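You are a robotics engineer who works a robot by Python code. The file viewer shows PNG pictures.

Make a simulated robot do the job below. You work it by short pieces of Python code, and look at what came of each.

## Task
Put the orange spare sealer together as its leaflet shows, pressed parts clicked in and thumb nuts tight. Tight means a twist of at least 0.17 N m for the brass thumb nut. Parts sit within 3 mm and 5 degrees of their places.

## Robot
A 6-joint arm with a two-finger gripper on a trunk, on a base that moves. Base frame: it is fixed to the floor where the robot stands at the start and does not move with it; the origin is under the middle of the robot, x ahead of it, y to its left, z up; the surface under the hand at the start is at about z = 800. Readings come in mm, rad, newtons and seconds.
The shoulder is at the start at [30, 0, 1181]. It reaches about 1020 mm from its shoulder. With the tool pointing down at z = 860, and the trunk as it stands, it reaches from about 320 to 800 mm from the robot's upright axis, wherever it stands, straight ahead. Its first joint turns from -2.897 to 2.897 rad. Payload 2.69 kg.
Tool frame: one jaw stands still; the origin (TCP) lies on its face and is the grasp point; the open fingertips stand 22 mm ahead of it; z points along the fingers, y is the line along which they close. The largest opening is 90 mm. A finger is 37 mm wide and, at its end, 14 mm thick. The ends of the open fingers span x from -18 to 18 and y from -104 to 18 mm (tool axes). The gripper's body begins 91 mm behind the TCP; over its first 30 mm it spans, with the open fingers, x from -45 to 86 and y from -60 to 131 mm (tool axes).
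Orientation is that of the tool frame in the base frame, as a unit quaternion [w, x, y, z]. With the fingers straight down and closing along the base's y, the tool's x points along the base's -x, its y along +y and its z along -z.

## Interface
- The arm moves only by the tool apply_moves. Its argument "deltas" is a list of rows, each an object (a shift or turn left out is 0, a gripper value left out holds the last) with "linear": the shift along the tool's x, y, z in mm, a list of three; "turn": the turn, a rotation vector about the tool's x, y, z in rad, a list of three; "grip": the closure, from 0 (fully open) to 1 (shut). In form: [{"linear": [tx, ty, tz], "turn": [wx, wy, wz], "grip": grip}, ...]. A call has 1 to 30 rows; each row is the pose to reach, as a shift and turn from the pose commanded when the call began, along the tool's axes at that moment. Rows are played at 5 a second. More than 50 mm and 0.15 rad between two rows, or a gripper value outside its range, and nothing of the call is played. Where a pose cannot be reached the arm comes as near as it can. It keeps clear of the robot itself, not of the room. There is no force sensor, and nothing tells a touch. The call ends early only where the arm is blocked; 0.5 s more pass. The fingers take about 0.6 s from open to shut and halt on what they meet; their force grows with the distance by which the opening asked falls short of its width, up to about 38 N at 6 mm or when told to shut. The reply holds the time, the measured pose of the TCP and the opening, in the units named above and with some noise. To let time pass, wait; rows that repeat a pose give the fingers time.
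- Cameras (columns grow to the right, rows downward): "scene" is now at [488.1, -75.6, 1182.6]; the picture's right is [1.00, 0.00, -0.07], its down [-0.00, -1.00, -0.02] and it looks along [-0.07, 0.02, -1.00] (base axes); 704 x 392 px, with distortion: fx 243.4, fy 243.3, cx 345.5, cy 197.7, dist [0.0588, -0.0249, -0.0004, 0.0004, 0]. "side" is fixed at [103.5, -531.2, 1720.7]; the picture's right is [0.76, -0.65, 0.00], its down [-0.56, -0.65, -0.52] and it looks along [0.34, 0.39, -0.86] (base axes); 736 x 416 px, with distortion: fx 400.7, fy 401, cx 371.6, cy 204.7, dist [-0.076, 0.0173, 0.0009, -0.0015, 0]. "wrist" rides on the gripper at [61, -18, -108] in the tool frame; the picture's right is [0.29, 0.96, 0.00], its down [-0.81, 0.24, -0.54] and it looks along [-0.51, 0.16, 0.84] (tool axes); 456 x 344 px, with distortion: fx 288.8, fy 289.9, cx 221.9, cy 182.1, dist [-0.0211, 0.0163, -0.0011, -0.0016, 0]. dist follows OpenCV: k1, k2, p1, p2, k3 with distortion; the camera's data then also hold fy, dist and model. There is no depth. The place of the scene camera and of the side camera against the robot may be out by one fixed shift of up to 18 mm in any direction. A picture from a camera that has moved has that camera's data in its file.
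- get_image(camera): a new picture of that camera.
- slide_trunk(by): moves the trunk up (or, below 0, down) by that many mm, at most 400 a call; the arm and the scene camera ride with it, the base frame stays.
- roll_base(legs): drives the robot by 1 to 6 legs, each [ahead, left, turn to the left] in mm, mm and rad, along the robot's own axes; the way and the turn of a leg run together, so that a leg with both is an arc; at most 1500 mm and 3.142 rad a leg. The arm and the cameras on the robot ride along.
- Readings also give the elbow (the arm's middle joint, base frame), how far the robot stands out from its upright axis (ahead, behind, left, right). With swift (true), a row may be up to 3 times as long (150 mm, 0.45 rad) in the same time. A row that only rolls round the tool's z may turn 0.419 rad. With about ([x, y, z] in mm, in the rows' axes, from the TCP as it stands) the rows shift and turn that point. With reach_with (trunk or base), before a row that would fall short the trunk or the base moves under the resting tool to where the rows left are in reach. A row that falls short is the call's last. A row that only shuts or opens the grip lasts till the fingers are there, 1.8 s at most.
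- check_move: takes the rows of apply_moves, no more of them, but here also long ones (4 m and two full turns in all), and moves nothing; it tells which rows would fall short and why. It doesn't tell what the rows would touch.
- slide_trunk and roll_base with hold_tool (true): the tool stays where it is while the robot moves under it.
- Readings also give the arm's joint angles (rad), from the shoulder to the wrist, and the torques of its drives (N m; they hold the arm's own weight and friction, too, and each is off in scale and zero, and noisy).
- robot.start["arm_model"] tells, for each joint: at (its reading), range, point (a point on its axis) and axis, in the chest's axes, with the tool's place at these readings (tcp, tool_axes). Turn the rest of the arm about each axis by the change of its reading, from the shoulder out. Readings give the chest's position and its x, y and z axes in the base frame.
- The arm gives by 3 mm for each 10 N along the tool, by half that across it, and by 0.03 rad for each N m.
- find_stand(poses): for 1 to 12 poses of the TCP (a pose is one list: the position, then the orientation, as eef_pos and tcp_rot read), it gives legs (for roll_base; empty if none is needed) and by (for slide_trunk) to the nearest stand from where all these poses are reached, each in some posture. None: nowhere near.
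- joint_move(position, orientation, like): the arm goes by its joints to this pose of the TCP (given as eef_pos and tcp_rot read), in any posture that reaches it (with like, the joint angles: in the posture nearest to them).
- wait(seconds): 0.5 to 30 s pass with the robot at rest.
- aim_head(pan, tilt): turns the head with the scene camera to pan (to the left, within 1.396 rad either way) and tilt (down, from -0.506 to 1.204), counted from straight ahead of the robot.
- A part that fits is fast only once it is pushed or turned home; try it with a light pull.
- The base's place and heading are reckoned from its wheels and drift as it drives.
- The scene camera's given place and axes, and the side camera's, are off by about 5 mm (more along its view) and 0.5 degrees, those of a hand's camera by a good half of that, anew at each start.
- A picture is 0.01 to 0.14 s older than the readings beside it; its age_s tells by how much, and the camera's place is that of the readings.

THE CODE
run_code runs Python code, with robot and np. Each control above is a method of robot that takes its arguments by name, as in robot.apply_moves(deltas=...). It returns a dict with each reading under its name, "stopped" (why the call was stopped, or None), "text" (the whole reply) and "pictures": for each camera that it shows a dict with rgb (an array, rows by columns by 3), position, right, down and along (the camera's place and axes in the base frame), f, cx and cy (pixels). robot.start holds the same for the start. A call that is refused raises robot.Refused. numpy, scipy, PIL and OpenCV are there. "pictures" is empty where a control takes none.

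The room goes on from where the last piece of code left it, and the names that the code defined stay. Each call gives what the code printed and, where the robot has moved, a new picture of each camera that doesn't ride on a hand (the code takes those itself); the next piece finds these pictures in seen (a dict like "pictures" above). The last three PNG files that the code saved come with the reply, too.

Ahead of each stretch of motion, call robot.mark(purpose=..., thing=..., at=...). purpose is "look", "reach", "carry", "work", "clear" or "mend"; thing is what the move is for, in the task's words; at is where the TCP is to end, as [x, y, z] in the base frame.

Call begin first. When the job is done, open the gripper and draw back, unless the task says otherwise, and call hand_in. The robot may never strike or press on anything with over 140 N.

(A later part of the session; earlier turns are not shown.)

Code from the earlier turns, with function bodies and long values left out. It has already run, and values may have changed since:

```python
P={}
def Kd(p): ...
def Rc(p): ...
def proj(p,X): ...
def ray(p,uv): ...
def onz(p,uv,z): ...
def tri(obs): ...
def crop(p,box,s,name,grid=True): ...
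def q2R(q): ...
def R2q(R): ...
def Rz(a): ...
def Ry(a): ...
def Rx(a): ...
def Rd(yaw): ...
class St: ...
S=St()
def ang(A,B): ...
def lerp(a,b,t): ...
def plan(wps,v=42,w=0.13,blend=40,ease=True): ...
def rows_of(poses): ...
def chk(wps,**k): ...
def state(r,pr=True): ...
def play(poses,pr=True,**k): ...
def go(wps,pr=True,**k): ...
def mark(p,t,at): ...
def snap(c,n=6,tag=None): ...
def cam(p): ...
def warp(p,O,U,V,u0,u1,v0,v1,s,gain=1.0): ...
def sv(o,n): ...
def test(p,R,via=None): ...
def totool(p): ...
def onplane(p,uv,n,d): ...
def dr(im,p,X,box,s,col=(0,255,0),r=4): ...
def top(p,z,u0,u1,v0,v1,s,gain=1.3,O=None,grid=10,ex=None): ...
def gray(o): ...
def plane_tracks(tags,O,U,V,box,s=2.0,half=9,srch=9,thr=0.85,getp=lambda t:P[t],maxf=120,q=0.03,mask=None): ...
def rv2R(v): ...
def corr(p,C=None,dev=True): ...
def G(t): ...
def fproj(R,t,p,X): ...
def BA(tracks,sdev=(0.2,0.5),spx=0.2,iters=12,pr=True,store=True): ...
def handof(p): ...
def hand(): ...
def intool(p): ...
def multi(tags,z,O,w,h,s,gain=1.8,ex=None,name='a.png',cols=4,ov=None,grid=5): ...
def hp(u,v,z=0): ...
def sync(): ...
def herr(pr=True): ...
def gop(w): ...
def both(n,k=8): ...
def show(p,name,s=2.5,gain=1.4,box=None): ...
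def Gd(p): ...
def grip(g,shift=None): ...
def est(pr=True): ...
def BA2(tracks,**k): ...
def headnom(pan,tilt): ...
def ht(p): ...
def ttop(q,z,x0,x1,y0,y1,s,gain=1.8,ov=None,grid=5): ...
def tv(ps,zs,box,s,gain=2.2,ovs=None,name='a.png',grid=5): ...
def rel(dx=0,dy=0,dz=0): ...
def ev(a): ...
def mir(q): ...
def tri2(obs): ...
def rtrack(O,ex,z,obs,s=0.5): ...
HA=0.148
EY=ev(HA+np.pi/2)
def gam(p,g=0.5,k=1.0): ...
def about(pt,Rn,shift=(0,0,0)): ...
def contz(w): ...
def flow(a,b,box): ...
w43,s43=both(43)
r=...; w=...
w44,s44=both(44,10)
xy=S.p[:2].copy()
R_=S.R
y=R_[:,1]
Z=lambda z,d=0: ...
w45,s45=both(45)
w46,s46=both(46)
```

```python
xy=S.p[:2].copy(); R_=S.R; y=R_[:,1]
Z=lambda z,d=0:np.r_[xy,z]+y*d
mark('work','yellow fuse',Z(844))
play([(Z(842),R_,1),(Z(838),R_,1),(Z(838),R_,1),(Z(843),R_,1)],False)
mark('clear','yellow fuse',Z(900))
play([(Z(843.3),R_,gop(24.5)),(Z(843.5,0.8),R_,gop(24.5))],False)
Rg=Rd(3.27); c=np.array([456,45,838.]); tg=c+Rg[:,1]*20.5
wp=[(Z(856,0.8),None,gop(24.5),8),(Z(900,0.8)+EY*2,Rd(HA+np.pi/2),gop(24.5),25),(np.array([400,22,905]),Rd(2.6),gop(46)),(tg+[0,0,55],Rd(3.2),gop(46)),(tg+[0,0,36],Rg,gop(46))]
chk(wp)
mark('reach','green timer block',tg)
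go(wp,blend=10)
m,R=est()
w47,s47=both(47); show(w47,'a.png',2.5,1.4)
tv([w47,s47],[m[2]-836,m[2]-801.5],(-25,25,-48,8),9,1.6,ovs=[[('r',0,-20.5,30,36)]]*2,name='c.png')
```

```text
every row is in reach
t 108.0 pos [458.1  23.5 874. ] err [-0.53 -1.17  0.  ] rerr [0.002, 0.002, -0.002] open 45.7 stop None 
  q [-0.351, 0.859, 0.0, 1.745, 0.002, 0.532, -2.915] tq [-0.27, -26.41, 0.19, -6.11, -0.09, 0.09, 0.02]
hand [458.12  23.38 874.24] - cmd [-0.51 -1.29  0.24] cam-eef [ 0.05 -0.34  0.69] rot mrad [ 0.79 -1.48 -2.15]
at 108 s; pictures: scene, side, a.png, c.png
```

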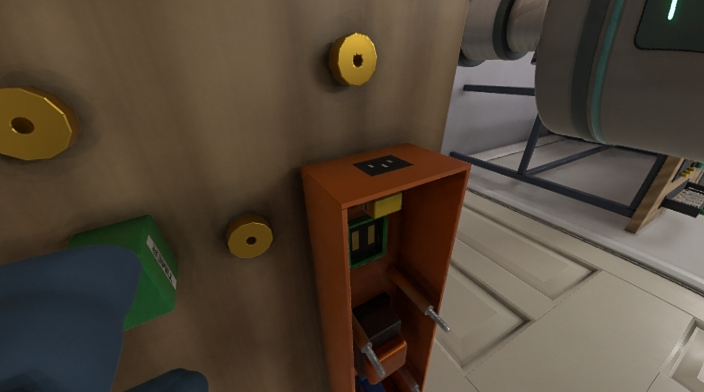

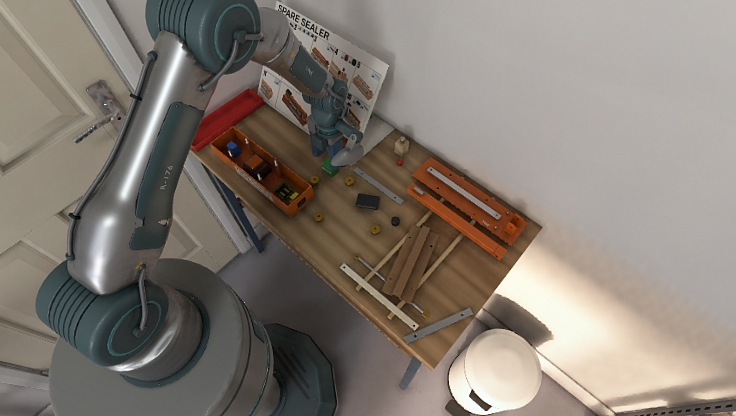

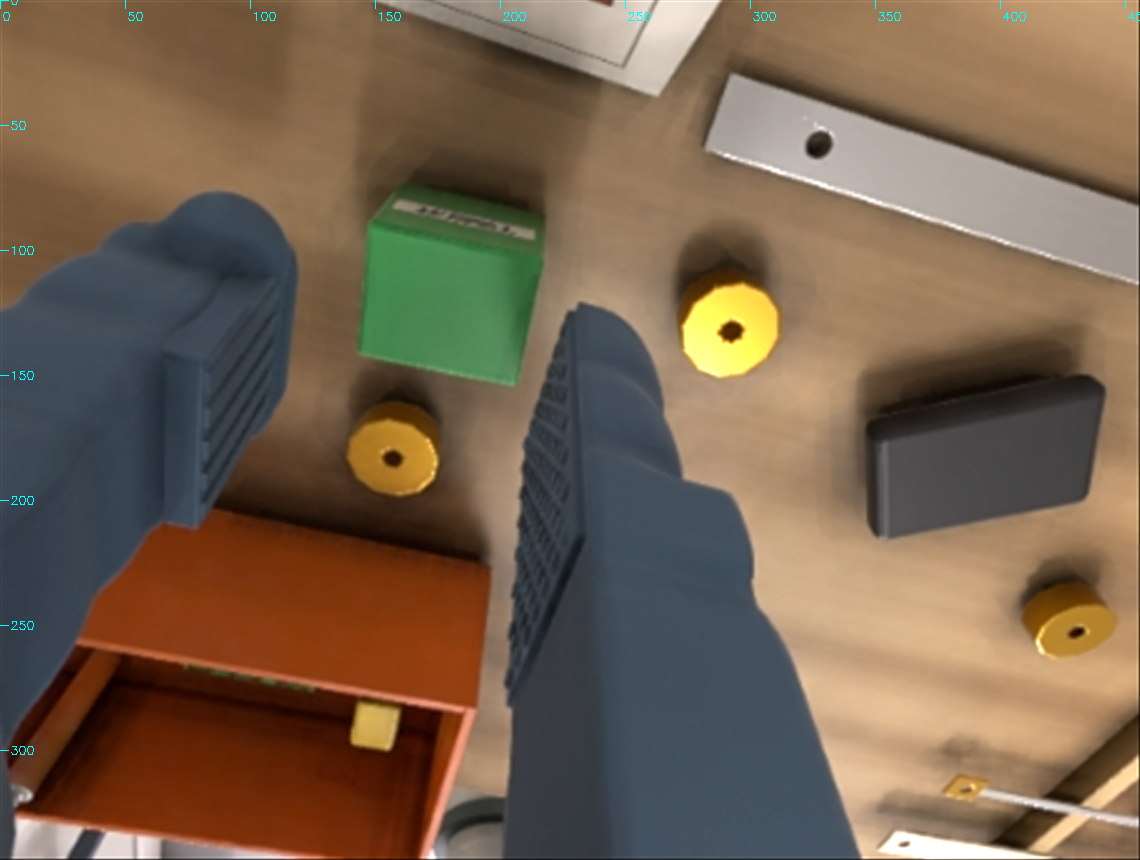

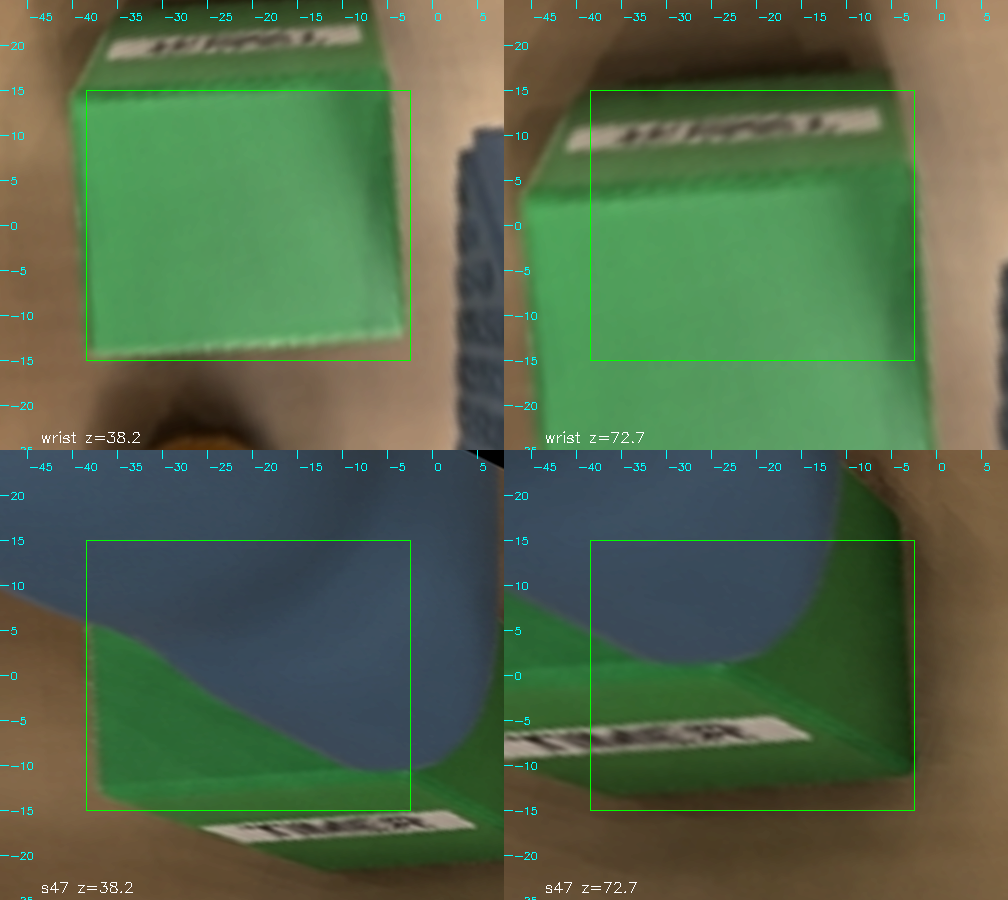

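```python
Rg=S.R@Rz(-0.035); tg=about((0,-19.7,0),Rg,(1.5,-2.1,36.7))
mark('reach','green timer block',tg)
go([(tg+[0,0,27],Rg,gop(43),10),(tg,Rg,gop(43),14)],blend=4)
m,R=est()
w48,s48=both(48)
a=ttop(ht(w48),2,-22,22,-46,8,9,1.6,[('r',0,-18,30,36)])
grip(1.0,-S.R[:,1]*1.0)
w49,s49=both(49)
sv(np.hstack([a,ttop(ht(w49),2,-22,22,-46,8,9,1.6,[('r',0,-18,30,36)]),ttop(ht(w49),36,-22,22,-46,8,9,1.6,[('r',0,-18,30,36)])]),'a.png')
assert 32<S.op<38
Rp=Rd(np.pi+HA); tg=hp(0,-110.5,861)+Rp[:,1]*17.5
mark('carry','green timer block',tg)
go([(S.p+[0,0,62],None,1,30),(tg+[45,-5,52],Rp,1),(tg+[0,0,45],Rp,1),(tg,Rp,1,14)],blend=16)
m,R=est()
w50,s50=both(50); show(w50,'b.png',2.5,1.8)
tv([gam(w50,.7),gam(s50,.7)],[36,m[2]-818],(-25,25,-46,26),9,1.8,ovs=[[('r',0,-18,30,36)],[('r',0,-18,36.5,42.5)]],name='c.png')
```

```text
t 109.3 pos [460.3  25.4 836.5] err [-0.23 -1.64 -0.8 ] rerr [-0.002, 0.002, -0.005] open 42.6 stop None 
  q [-0.354, 0.939, 0.0, 1.714, -0.002, 0.489, -2.939] tq [-1.26, -28.25, 0.44, -5.08, -0.11, 0.02, 0.05]
hand [460.09  25.53 836.47] - cmd [-0.43 -1.52 -0.83] cam-eef [-0.6   0.36 -0.08] rot mrad [-0.85  1.7  -7.2 ]
t 110.2 pos [460.5  25.8 836.6] err [ 0.14 -2.23 -0.7 ] rerr [-0.004, 0.004, -0.003] open 34.4 stop None 
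  q [-0.356, 0.939, 0.0, 1.71, -0.003, 0.492, -2.941] tq [-1.31, -28.65, 0.48, -5.13, 0.09, 0.01, -0.06]
t 112.6 pos [318.6  46.5 861.5] err [ 0.1  -1.77  0.5 ] rerr [0.0, -0.004, 0.0] open 34.4 stop None 
  q [-0.511, 0.747, 0.0, 2.129, -0.005, 0.26, -2.772] tq [-0.49, -23.54, 0.15, -3.48, 0.07, 0.02, 0.04]
hand [318.41  46.03 861.8 ] - cmd [-0.09 -2.24  0.8 ] cam-eef [-0.54 -1.34  0.86] rot mrad [ 0.68 -3.94 -1.18]
at 113 s; pictures: scene, side, a.png, b.png, c.png
```

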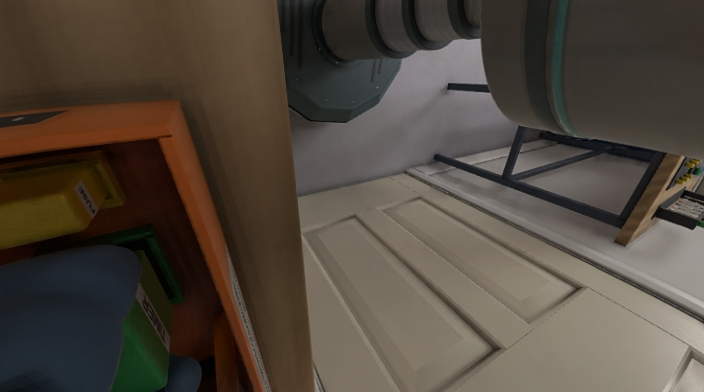

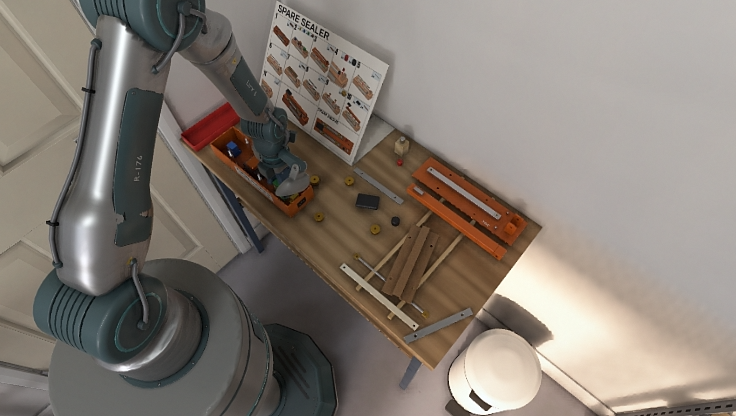

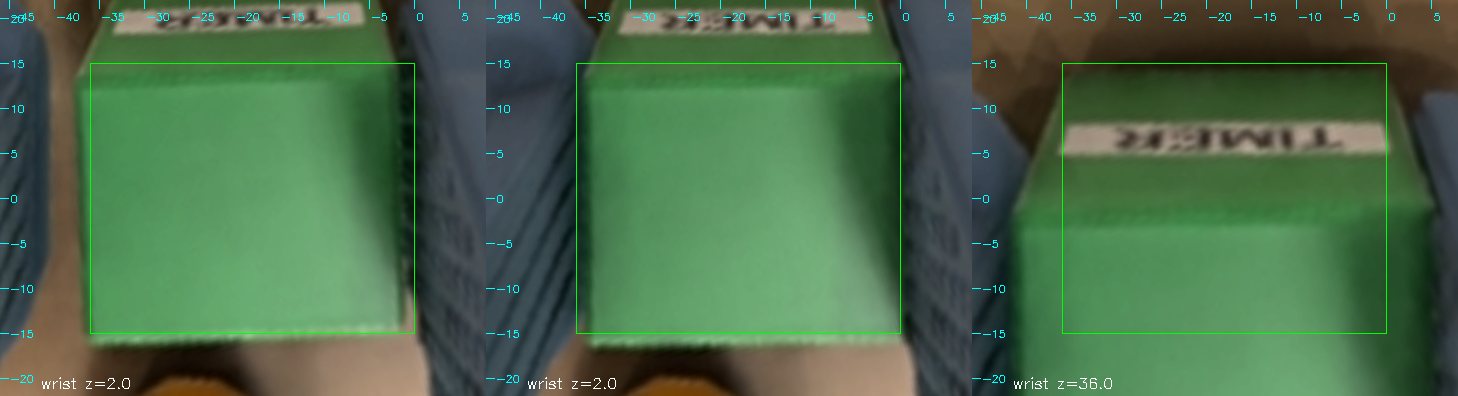

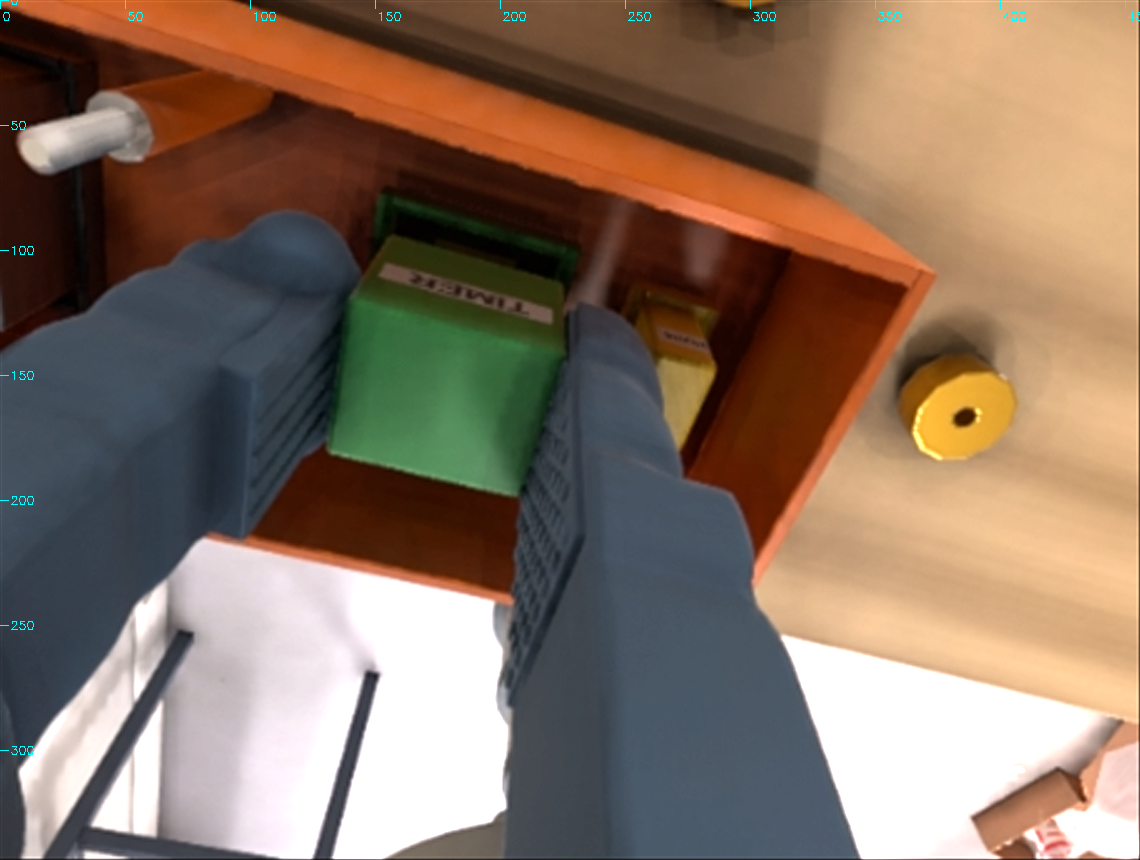

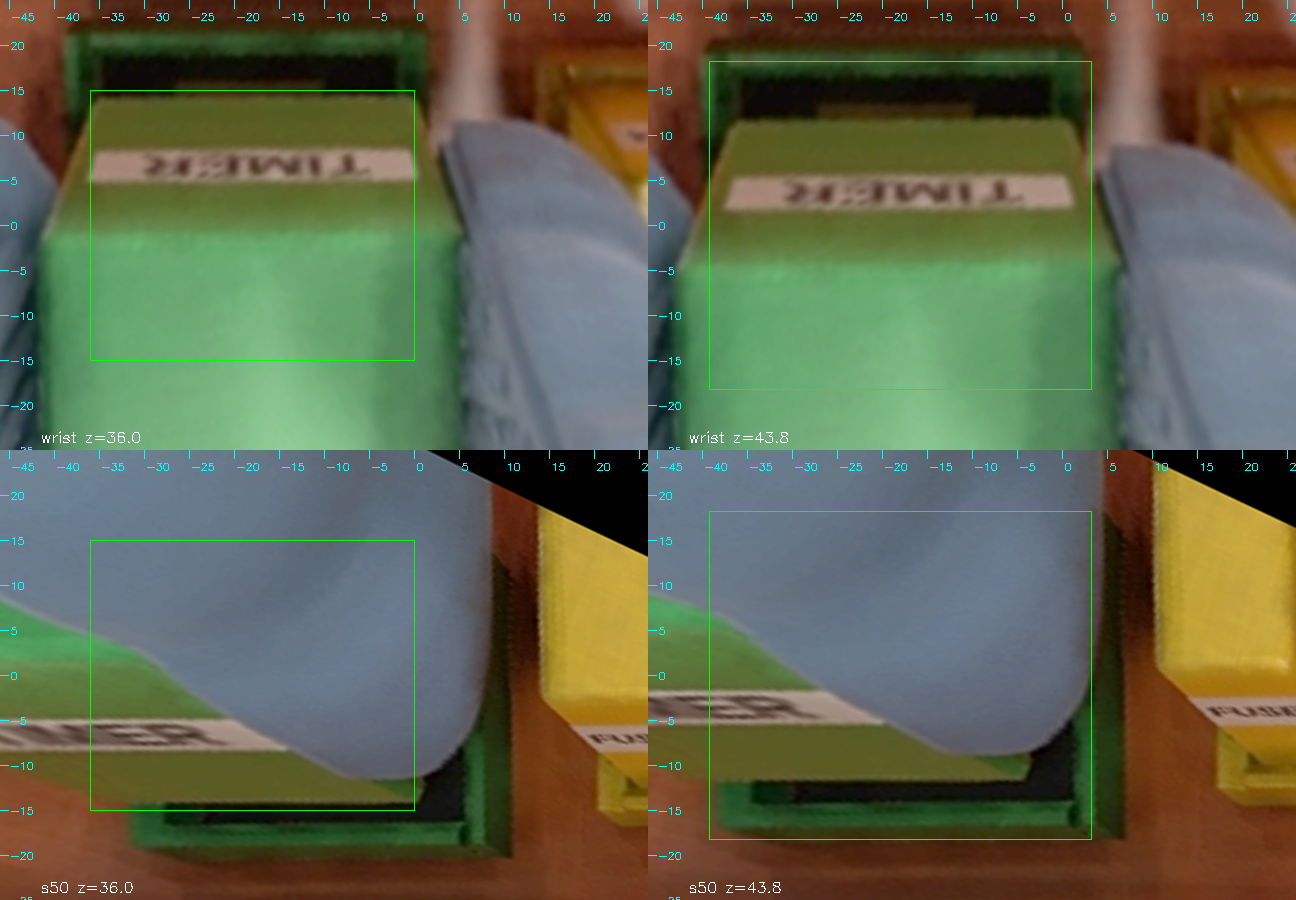

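```python
a=rel(1.3,-1.1,4); xy=a[:2]
mark('work','green timer block',np.r_[xy,847])
go([(a,None,1,3),(np.r_[xy,847.5],None,1,4)],blend=1)
go([(np.r_[xy,836],None,1,4)])
w51,s51=both(51)
go([(np.r_[xy,848.3],None,1,6)]); w52,s52=both(52)
box=(100,20,300,75)
print('housing',flow('w51','w52',box),'block',flow('w51','w52',(150,100,222,135)))
tv([gam(w51,.7),gam(w52,.7),gam(s52,.7)],[29,36],(-25,25,-46,26),7,1.8,ovs=[[('r',0,-17.6,36.5,42.5)],[('r',0,-17.6,30,36)]],name='c.png')
```

```text
t 114.0 pos [317.6  46.2 849.3] err [-2.03 -3.35  1.8 ] rerr [0.004, -0.002, 0.0] open 34.4 stop None 
  q [-0.511, 0.777, 0.0, 2.117, 0.012, 0.241, -2.789] tq [-1.13, -20.24, -0.06, -3.35, 0.01, -0.36, 0.08]
t 114.9 pos [318.9  47.9 845.9] err [-0.73 -1.65  9.9 ] rerr [0.01, 0.003, 0.0] open 34.4 stop None 
  q [-0.508, 0.791, 0.0, 2.107, 0.035, 0.241, -2.815] tq [-0.13, -12.16, 0.39, -2.36, 0.05, -0.92, 0.14]
t 115.8 pos [319.   48.2 846.1] err [-0.63 -1.35 -2.2 ] rerr [0.002, 0.002, 0.0] open 34.4 stop None 
  q [-0.511, 0.785, 0.0, 2.112, 0.014, 0.243, -2.791] tq [-0.11, -25.95, 0.34, -4.07, -0.16, -0.28, 0.11]
housing [-0.39  0.05] block [0.08 0.06]
at 116 s; pictures: scene, side, c.png
```

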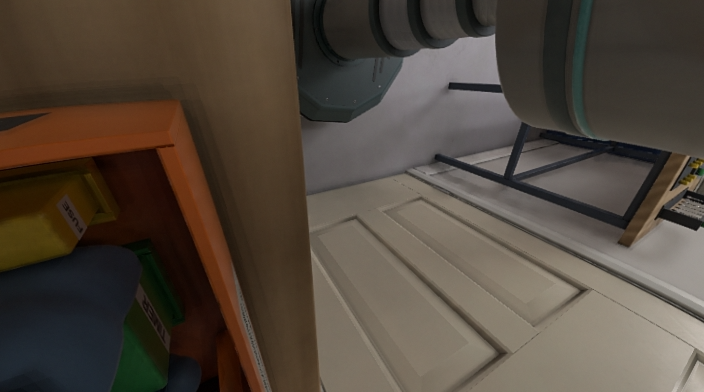

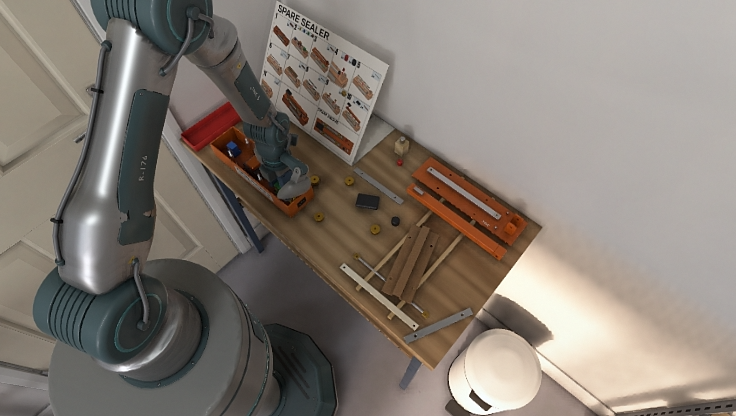

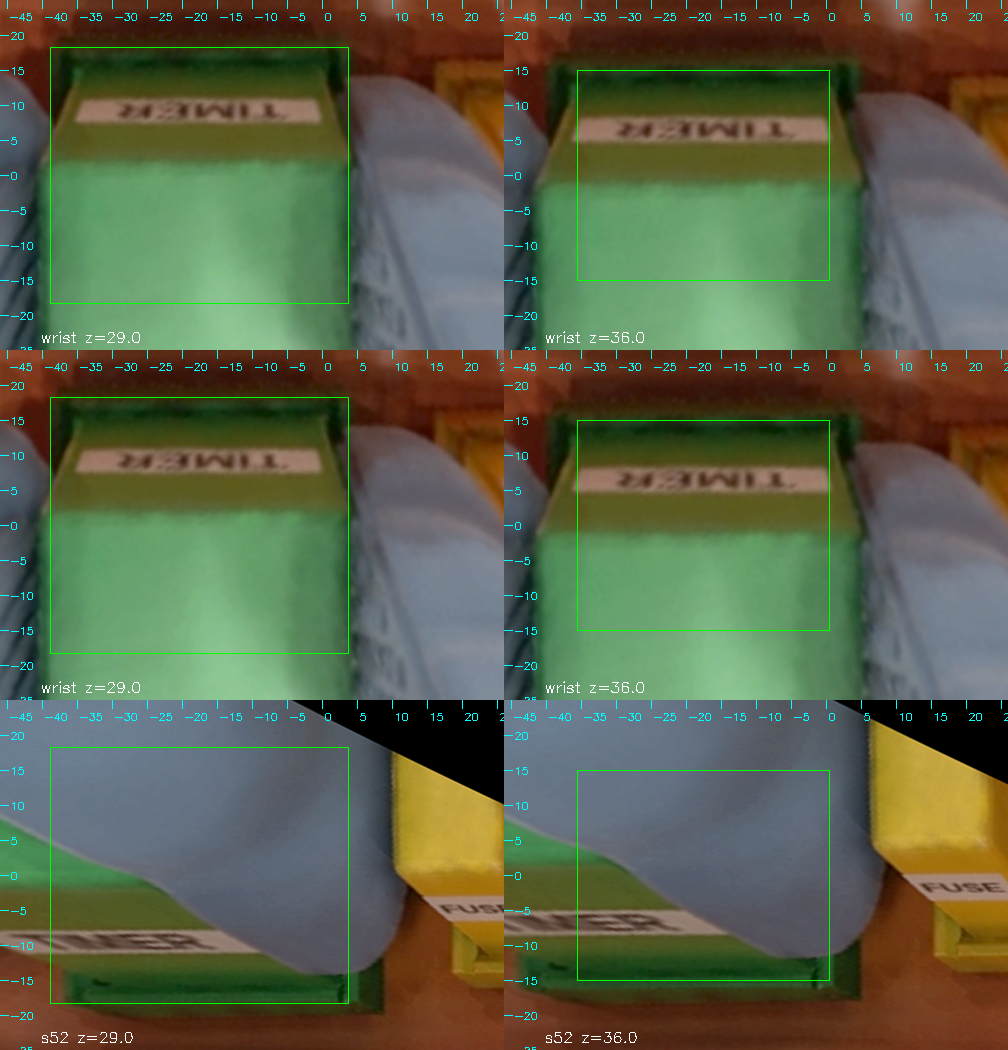

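```python
xy=S.p[:2]
mark('work','green timer block',np.r_[xy,847])
for z in (849.6,851):
    play([(np.r_[xy,z],S.R,1)],False); r=S.last
    w,s=both('q',5)
    f=flow('w51','wq',(330,40,400,130)); f2=flow('s51','sq',(60,150,130,235))
    print(z,r['eef_pos'],r['joint torques'],f,f2,flow('w51','wq',(150,100,222,135)))
    if r['eef_pos'][2]>848: break
```

```text
849.6 [319.0, 47.1, 847.5] [0.03, -26.93, 0.47, -3.76, -0.08, 0.04, -0.07] [-2.75 -2.46] [ 0.78 -4.85] [ 0.09 -0.01]
851 [318.3, 47.7, 848.6] [-0.52, -27.23, 0.72, -4.05, -0.03, 0.3, 0.04] [-3.45 -3.28] [ 1.57 -5.95] [ 0.08 -0.  ]
at 117 s; pictures: scene, side
```

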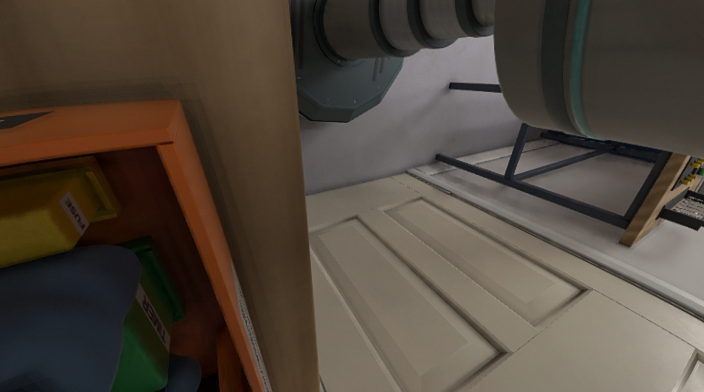

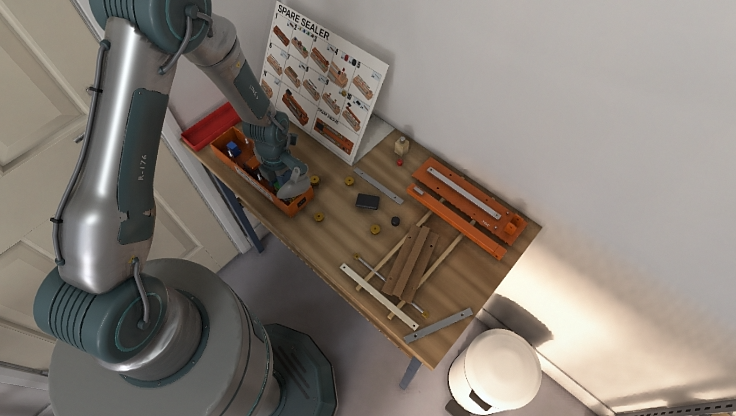

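```python
xy=S.p[:2]+[-0.3,0]
mark('work','green timer block',np.r_[xy,846])
go([(np.r_[xy,858],None,1,5)],pr=False)
go([(np.r_[xy,836],None,1,4.5)])
go([(np.r_[xy,847.2],None,1,6)])
w53,s53=both(53)
print('green vs first press',flow('w51','w53',(330,40,400,130)),flow('s51','s53',(60,150,130,235)),flow('w51','w53',(150,100,222,135)))
print('green first pull',flow('w51','w52',(330,40,400,130)),flow('s51','s52',(60,150,130,235)))
for a in('14','15'):
    print('blue: socket',flow('w'+a,'w16',(165,98,228,116)),'label',flow('w'+a,'w16',(168,119,220,143)),'head socket',flow('s'+a,'s16',(92,280,118,318)),'head label',flow('s'+a,'s16',(48,300,78,345)))
```

```text
t 119.1 pos [318.8  49.4 846.2] err [-0.53 -0.15 10.2 ] rerr [0.008, 0.005, -0.002] open 34.4 stop None 
  q [-0.508, 0.791, 0.0, 2.107, 0.038, 0.241, -2.819] tq [-0.28, -12.15, 0.3, -2.12, 0.03, -0.89, 0.08]
t 119.9 pos [318.9  49.6 846.4] err [-0.43  0.05 -0.8 ] rerr [0.002, 0.002, 0.0] open 34.4 stop None 
  q [-0.51, 0.785, 0.0, 2.112, 0.016, 0.244, -2.794] tq [-1.08, -24.68, 0.16, -4.05, -0.17, -0.35, 0.13]
green vs first press [-0.73 -0.07] [-0.14 -1.95] [0.08 0.03]
green first pull [-0.85 -0.32] [-0.33 -2.33]
blue: socket [-0.03 -0.18] label [0.   0.03] head socket [ 0.19 -1.03] head label [ 0.04 -0.04]
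blue: socket [-0.1  -0.29] label [-0.02 -0.03] head socket [ 0.35 -1.19] head label [ 0.16 -0.15]
at 120 s; pictures: scene, side
```

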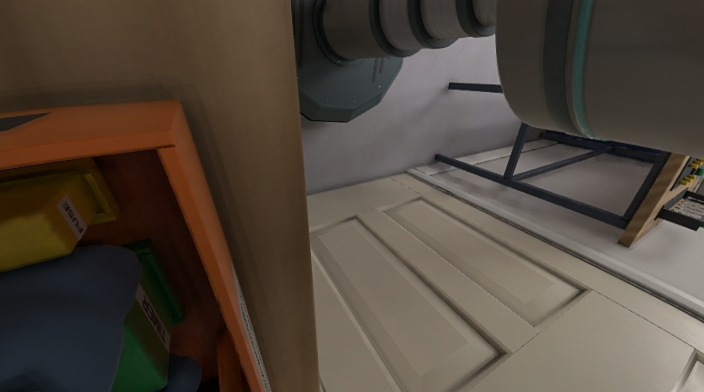

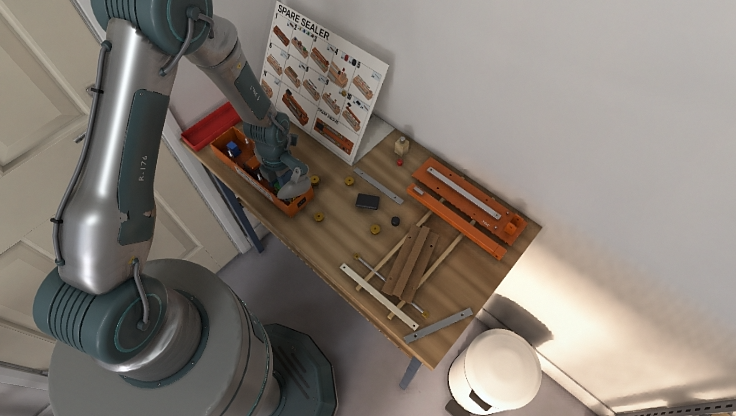

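```python
for t in P:
    if t[0] in 'sw' and t not in('scene','side','wrist'):
        p=G(t); uv=proj(p,[[640,-305,820]])[0]; d=(np.array([640,-305,820])-p['position']); 
        h,w=p['rgb'].shape[:2]
        if 0<uv[0]<w and 0<uv[1]<h and d@p['along']>0.4*np.linalg.norm(d): print(t,p['position'],uv,np.linalg.norm(d))
snap('side',8,'d54')
show(P['s0'],'a.png',2.2,1.4); show(P['d54'],'b.png',2.2,1.2)
```

```text
s0 [ 499.89  -79.11 1183.88] [467.56 365.32] 450.62827821890585
w0 [ 435.12 -208.33 1237.66] [124.1  129.02] 475.1474415240585
s1 [ 500.45 -144.3  1186.62] [451.16 166.59] 423.9210997211571
s2 [ 570.32  -81.69 1204.75] [239.1  355.58] 450.2841475549186
at 120 s; pictures: a.png, b.png
```

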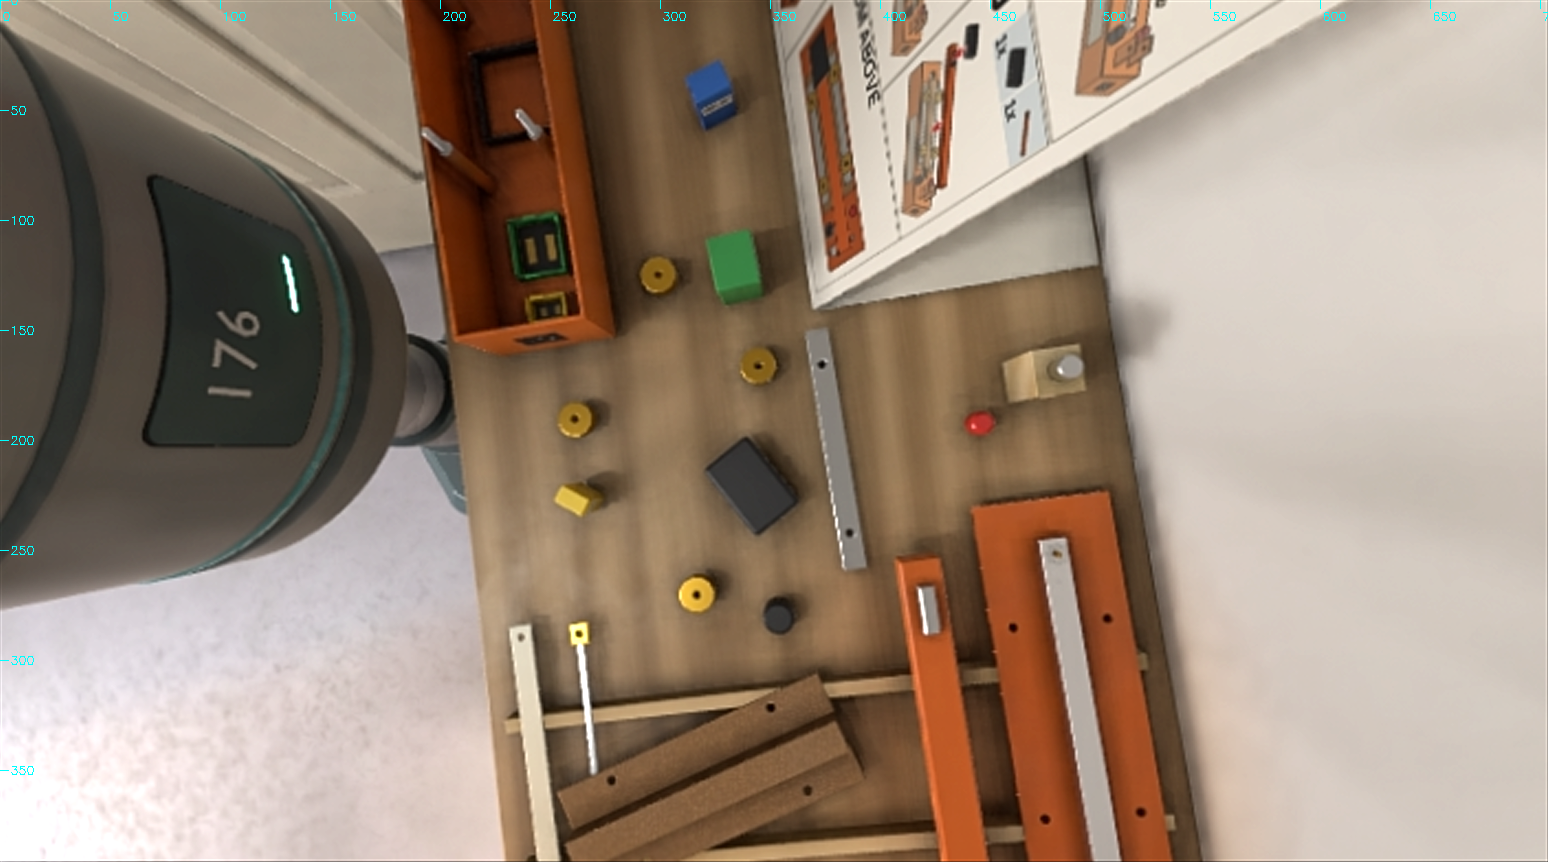

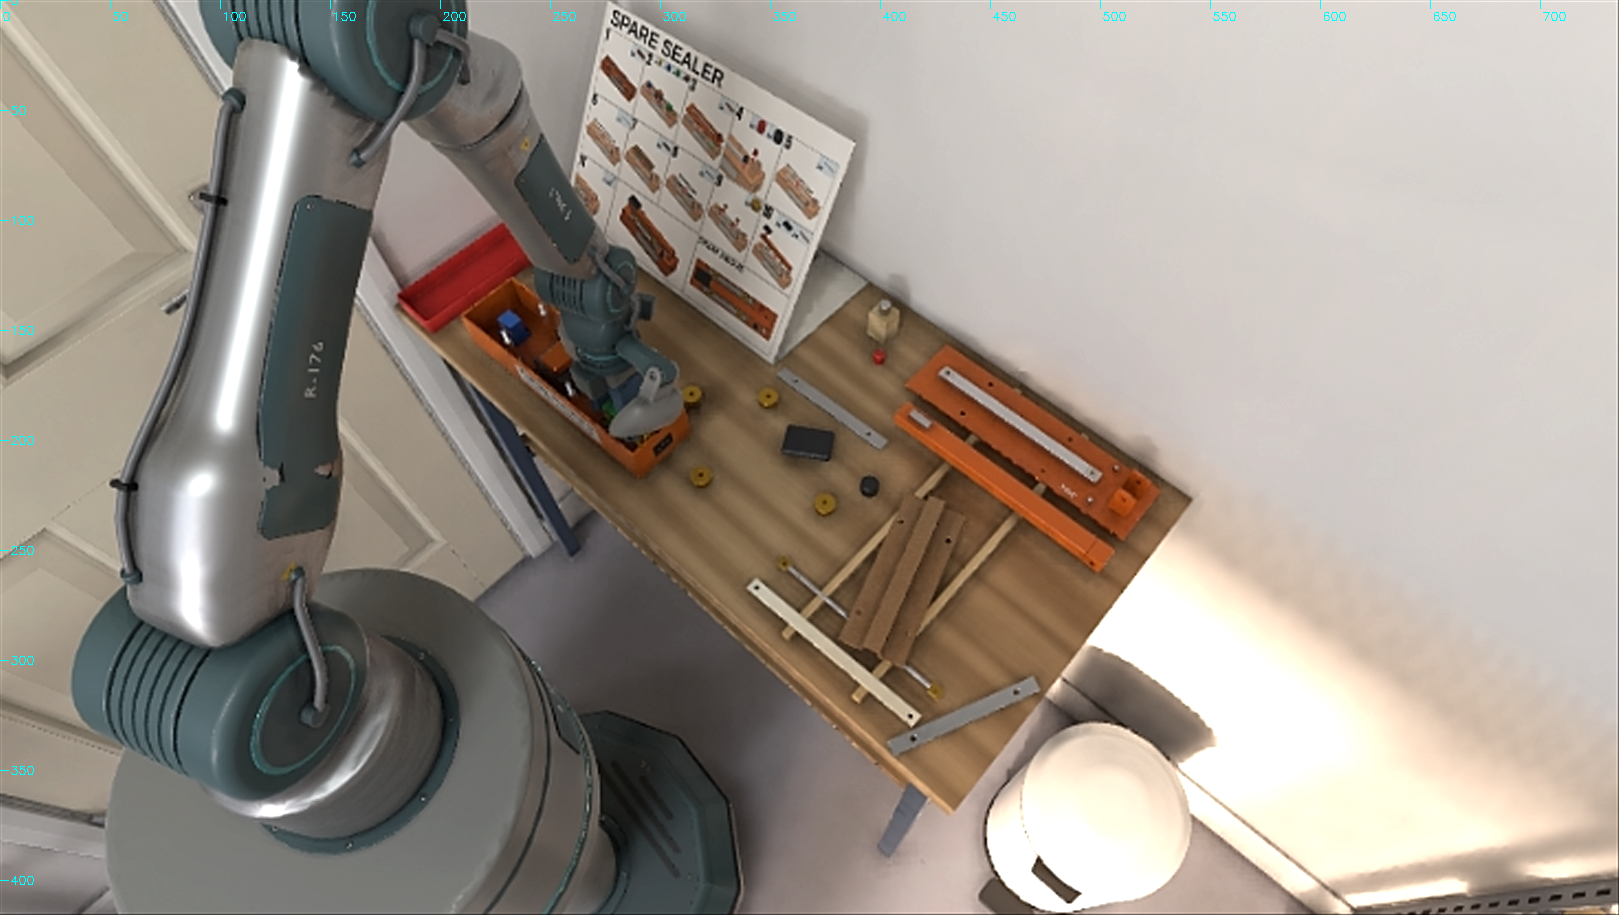

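```python
show(P['s1'],'a.png',2.2,1.4); show(P['w0'],'b.png',3,1.4); show(P['d54'],'c.png',6,1.2,box=(390,140,560,280))
```

```text
at 120 s; pictures: a.png, b.png, c.png
```

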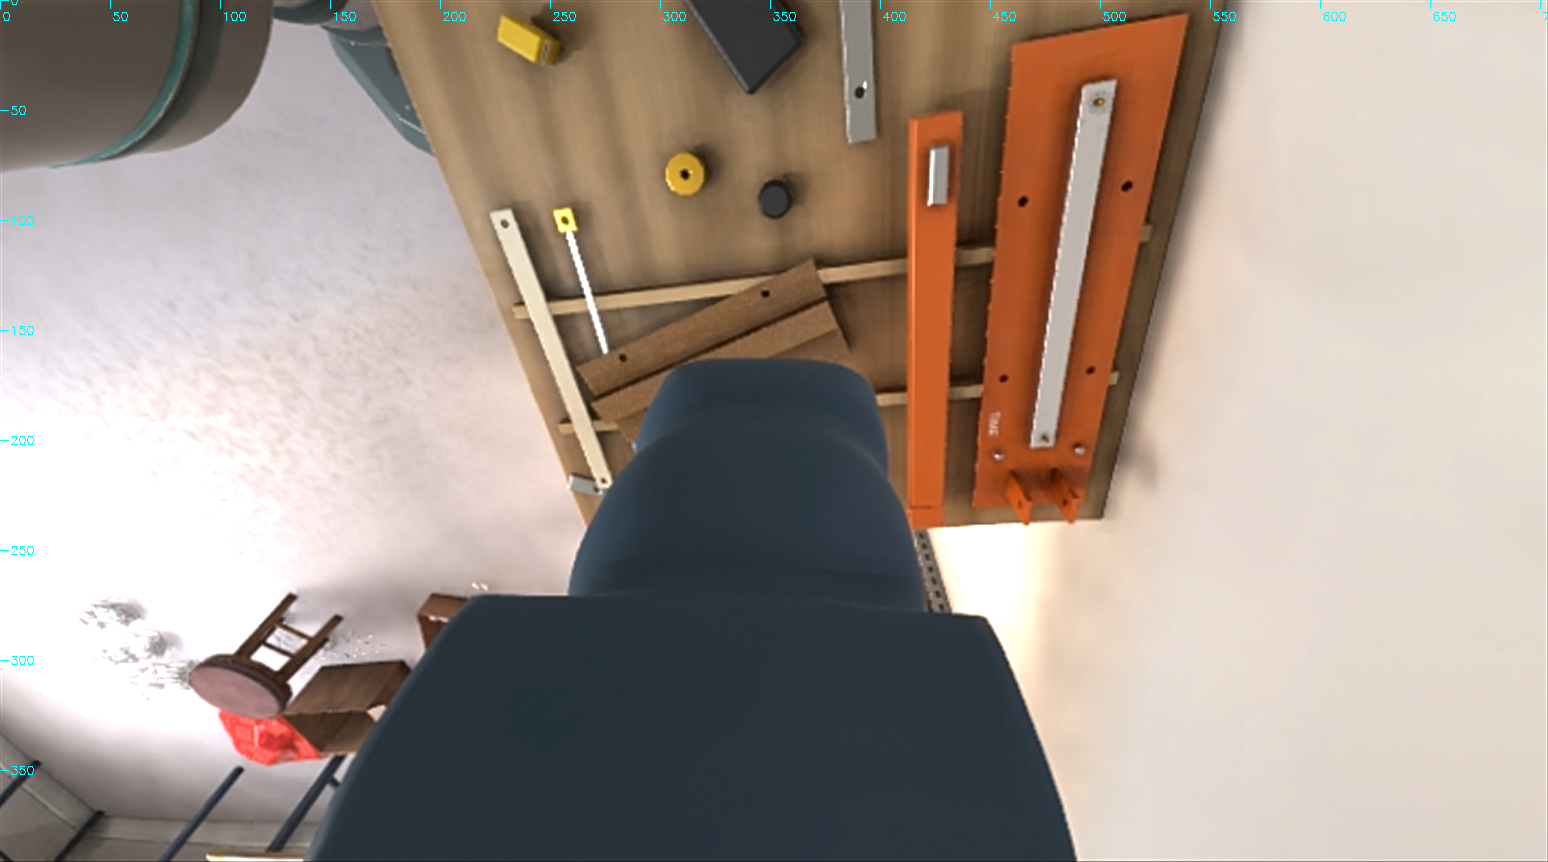

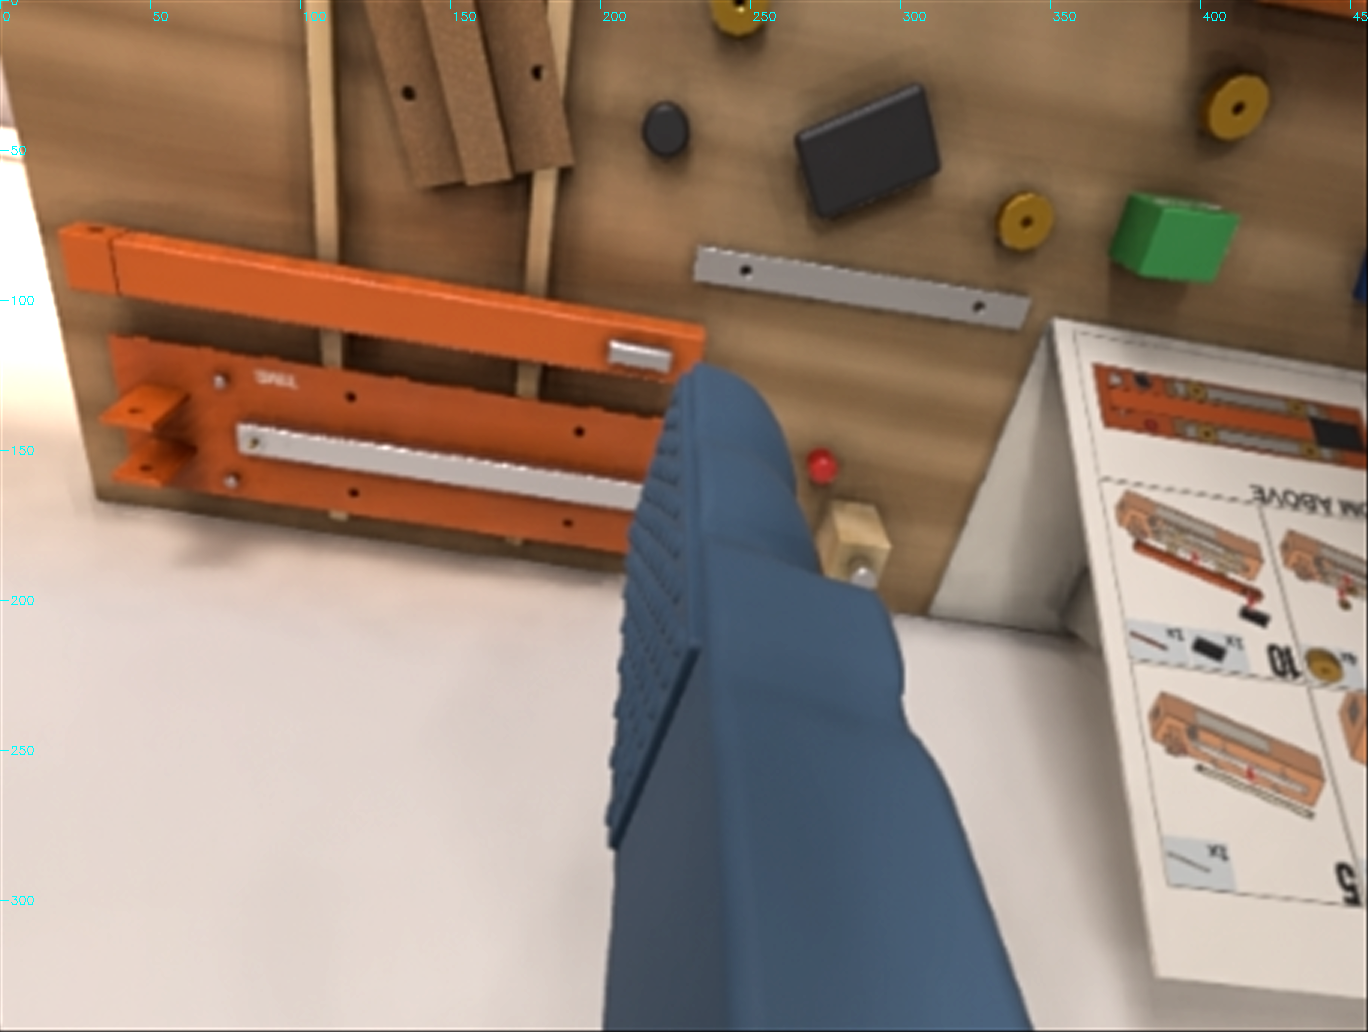

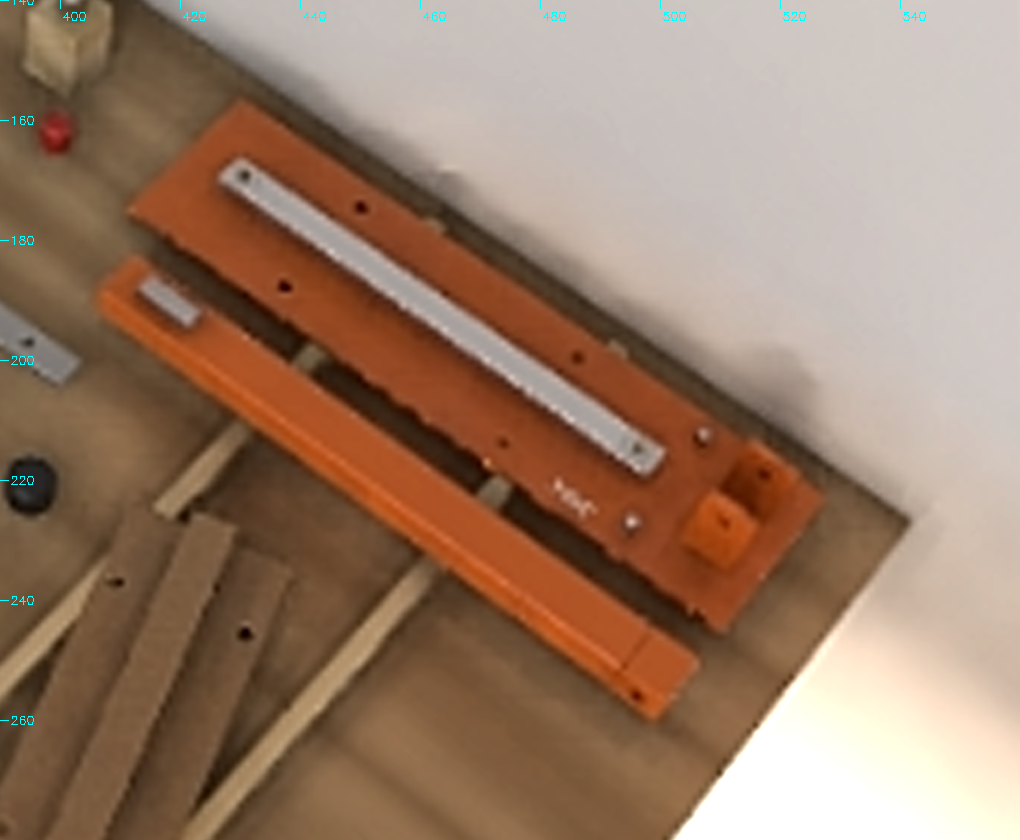

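```python
def blob(p,uv,r=3,dark=True,ch=None):
    im=p['rgb'].astype(float); g=im.sum(2) if ch is None else im@np.array(ch,float)
    u,v=uv
    for it in range(3):
        x0,y0=int(round(u)),int(round(v)); W=g[y0-r:y0+r+1,x0-r:x0+r+1]
        bg=np.median(np.r_[W[0],W[-1],W[:,0],W[:,-1]]); w=(bg-W) if dark else (W-bg); w=np.clip(w-0.25*w.max(),0,None)
        yy,xx=np.mgrid[y0-r:y0+r+1,x0-r:x0+r+1]; u,v=(w*xx).sum()/w.sum(),(w*yy).sum()/w.sum()
    return np.array([u,v])
def cam(t): return Gd(P[t]) if t[0]=='d' else G(t)
def T3(obs,r=3,ref=True,**k):
    o=[(cam(t),blob(P[t],uv,r,**k) if ref else uv) for t,uv in obs.items()]
    return tri(o)
h1=T3({'s0':(460,285),'s1':(464.5,91),'w0':(193,144),'d54':(437,187)})
h2=T3({'s0':(503,281),'s1':(512,84),'w0':(189,174),'d54':(450,174)})
h3=T3({'s0':(475,372),'s1':(456,172),'w0':(116.5,132),'d54':(473.5,213.5)})
h4=T3({'s0':(518,369),'s1':(495.5,168),'w0':(117.5,164),'d54':(486,199)})
for h in (h1,h2,h3,h4): print(h)
print('railpeg',T3({'s0':(480,251.3),'s1':(499,46),'d54':(430.5,169)},ref=False),T3({'s1':(474.5,198.8),'w0':(84.5,147),'d54':(496,214.5)},ref=False))
print('pegs',T3({'s1':(453,206.7),'w0':(73,127),'d54':(495,226.7)},ref=False),T3({'s1':(490.3,204.3),'w0':(77,160),'d54':(507,212.3)},ref=False))
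print('brk',T3({'s1':(463.5,229),'w0':(45,136.5),'d54':(510.5,227)},ref=False),T3({'s1':(484,228),'w0':(48.5,155.7),'d54':(517,218.7)},ref=False))
PC=np.mean([h[0] for h in(h1,h2,h3,h4)],0); d=(h1[0]+h2[0]-h3[0]-h4[0]); PA=np.arctan2(-d[0],d[1]); print(PC,PA)
multi(['s0','s1','w0',cam('d54')],PC[2],PC,110,200,2.4,1.3,ex=ev(PA),grid=20)
```

```text
(array([ 636.33, -197.72,  813.47]), [0.64, 0.36, 0.38, 1.2])
(array([ 694.15, -190.48,  814.75]), [0.17, 0.42, 1.06, 1.55])
(array([ 651.48, -317.02,  814.07]), [0.51, 0.21, 0.33, 0.42])
(array([ 708.79, -310.1 ,  812.72]), [1.4, 1.16, 0.81, 3.07])
railpeg (array([ 659.04, -146.97,  827.05]), [0.15, 0.22, 0.08]) (array([ 685.67, -359.53,  826.37]), [0.47, 0.79, 0.35])
pegs (array([ 658.83, -379.92,  821.01]), [0.92, 0.33, 0.94]) (array([ 716.66, -372.96,  820.37]), [0.11, 0.4, 0.3])
brk (array([ 674.69, -410.09,  843.13]), [0.48, 0.74, 0.64]) (array([ 706.11, -405.9 ,  843.43]), [0.27, 0.5, 0.28])
[ 672.69 -253.83  813.75] 0.124040159664096
at 120 s; pictures: none, as the robot has not moved
```

View a.png

```text
The path a.png is not an absolute path, it should start with `/`. Maybe you meant /a.png?
```

```python
import os; print(os.getcwd())
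o=multi(['s0','s1','w0',cam('d54')],PC[2],PC,100,200,2.2,1.3,ex=ev(PA),grid=20,name='b.png')
```

```text
/workdir/runs/start0
at 120 s; pictures: b.png
```

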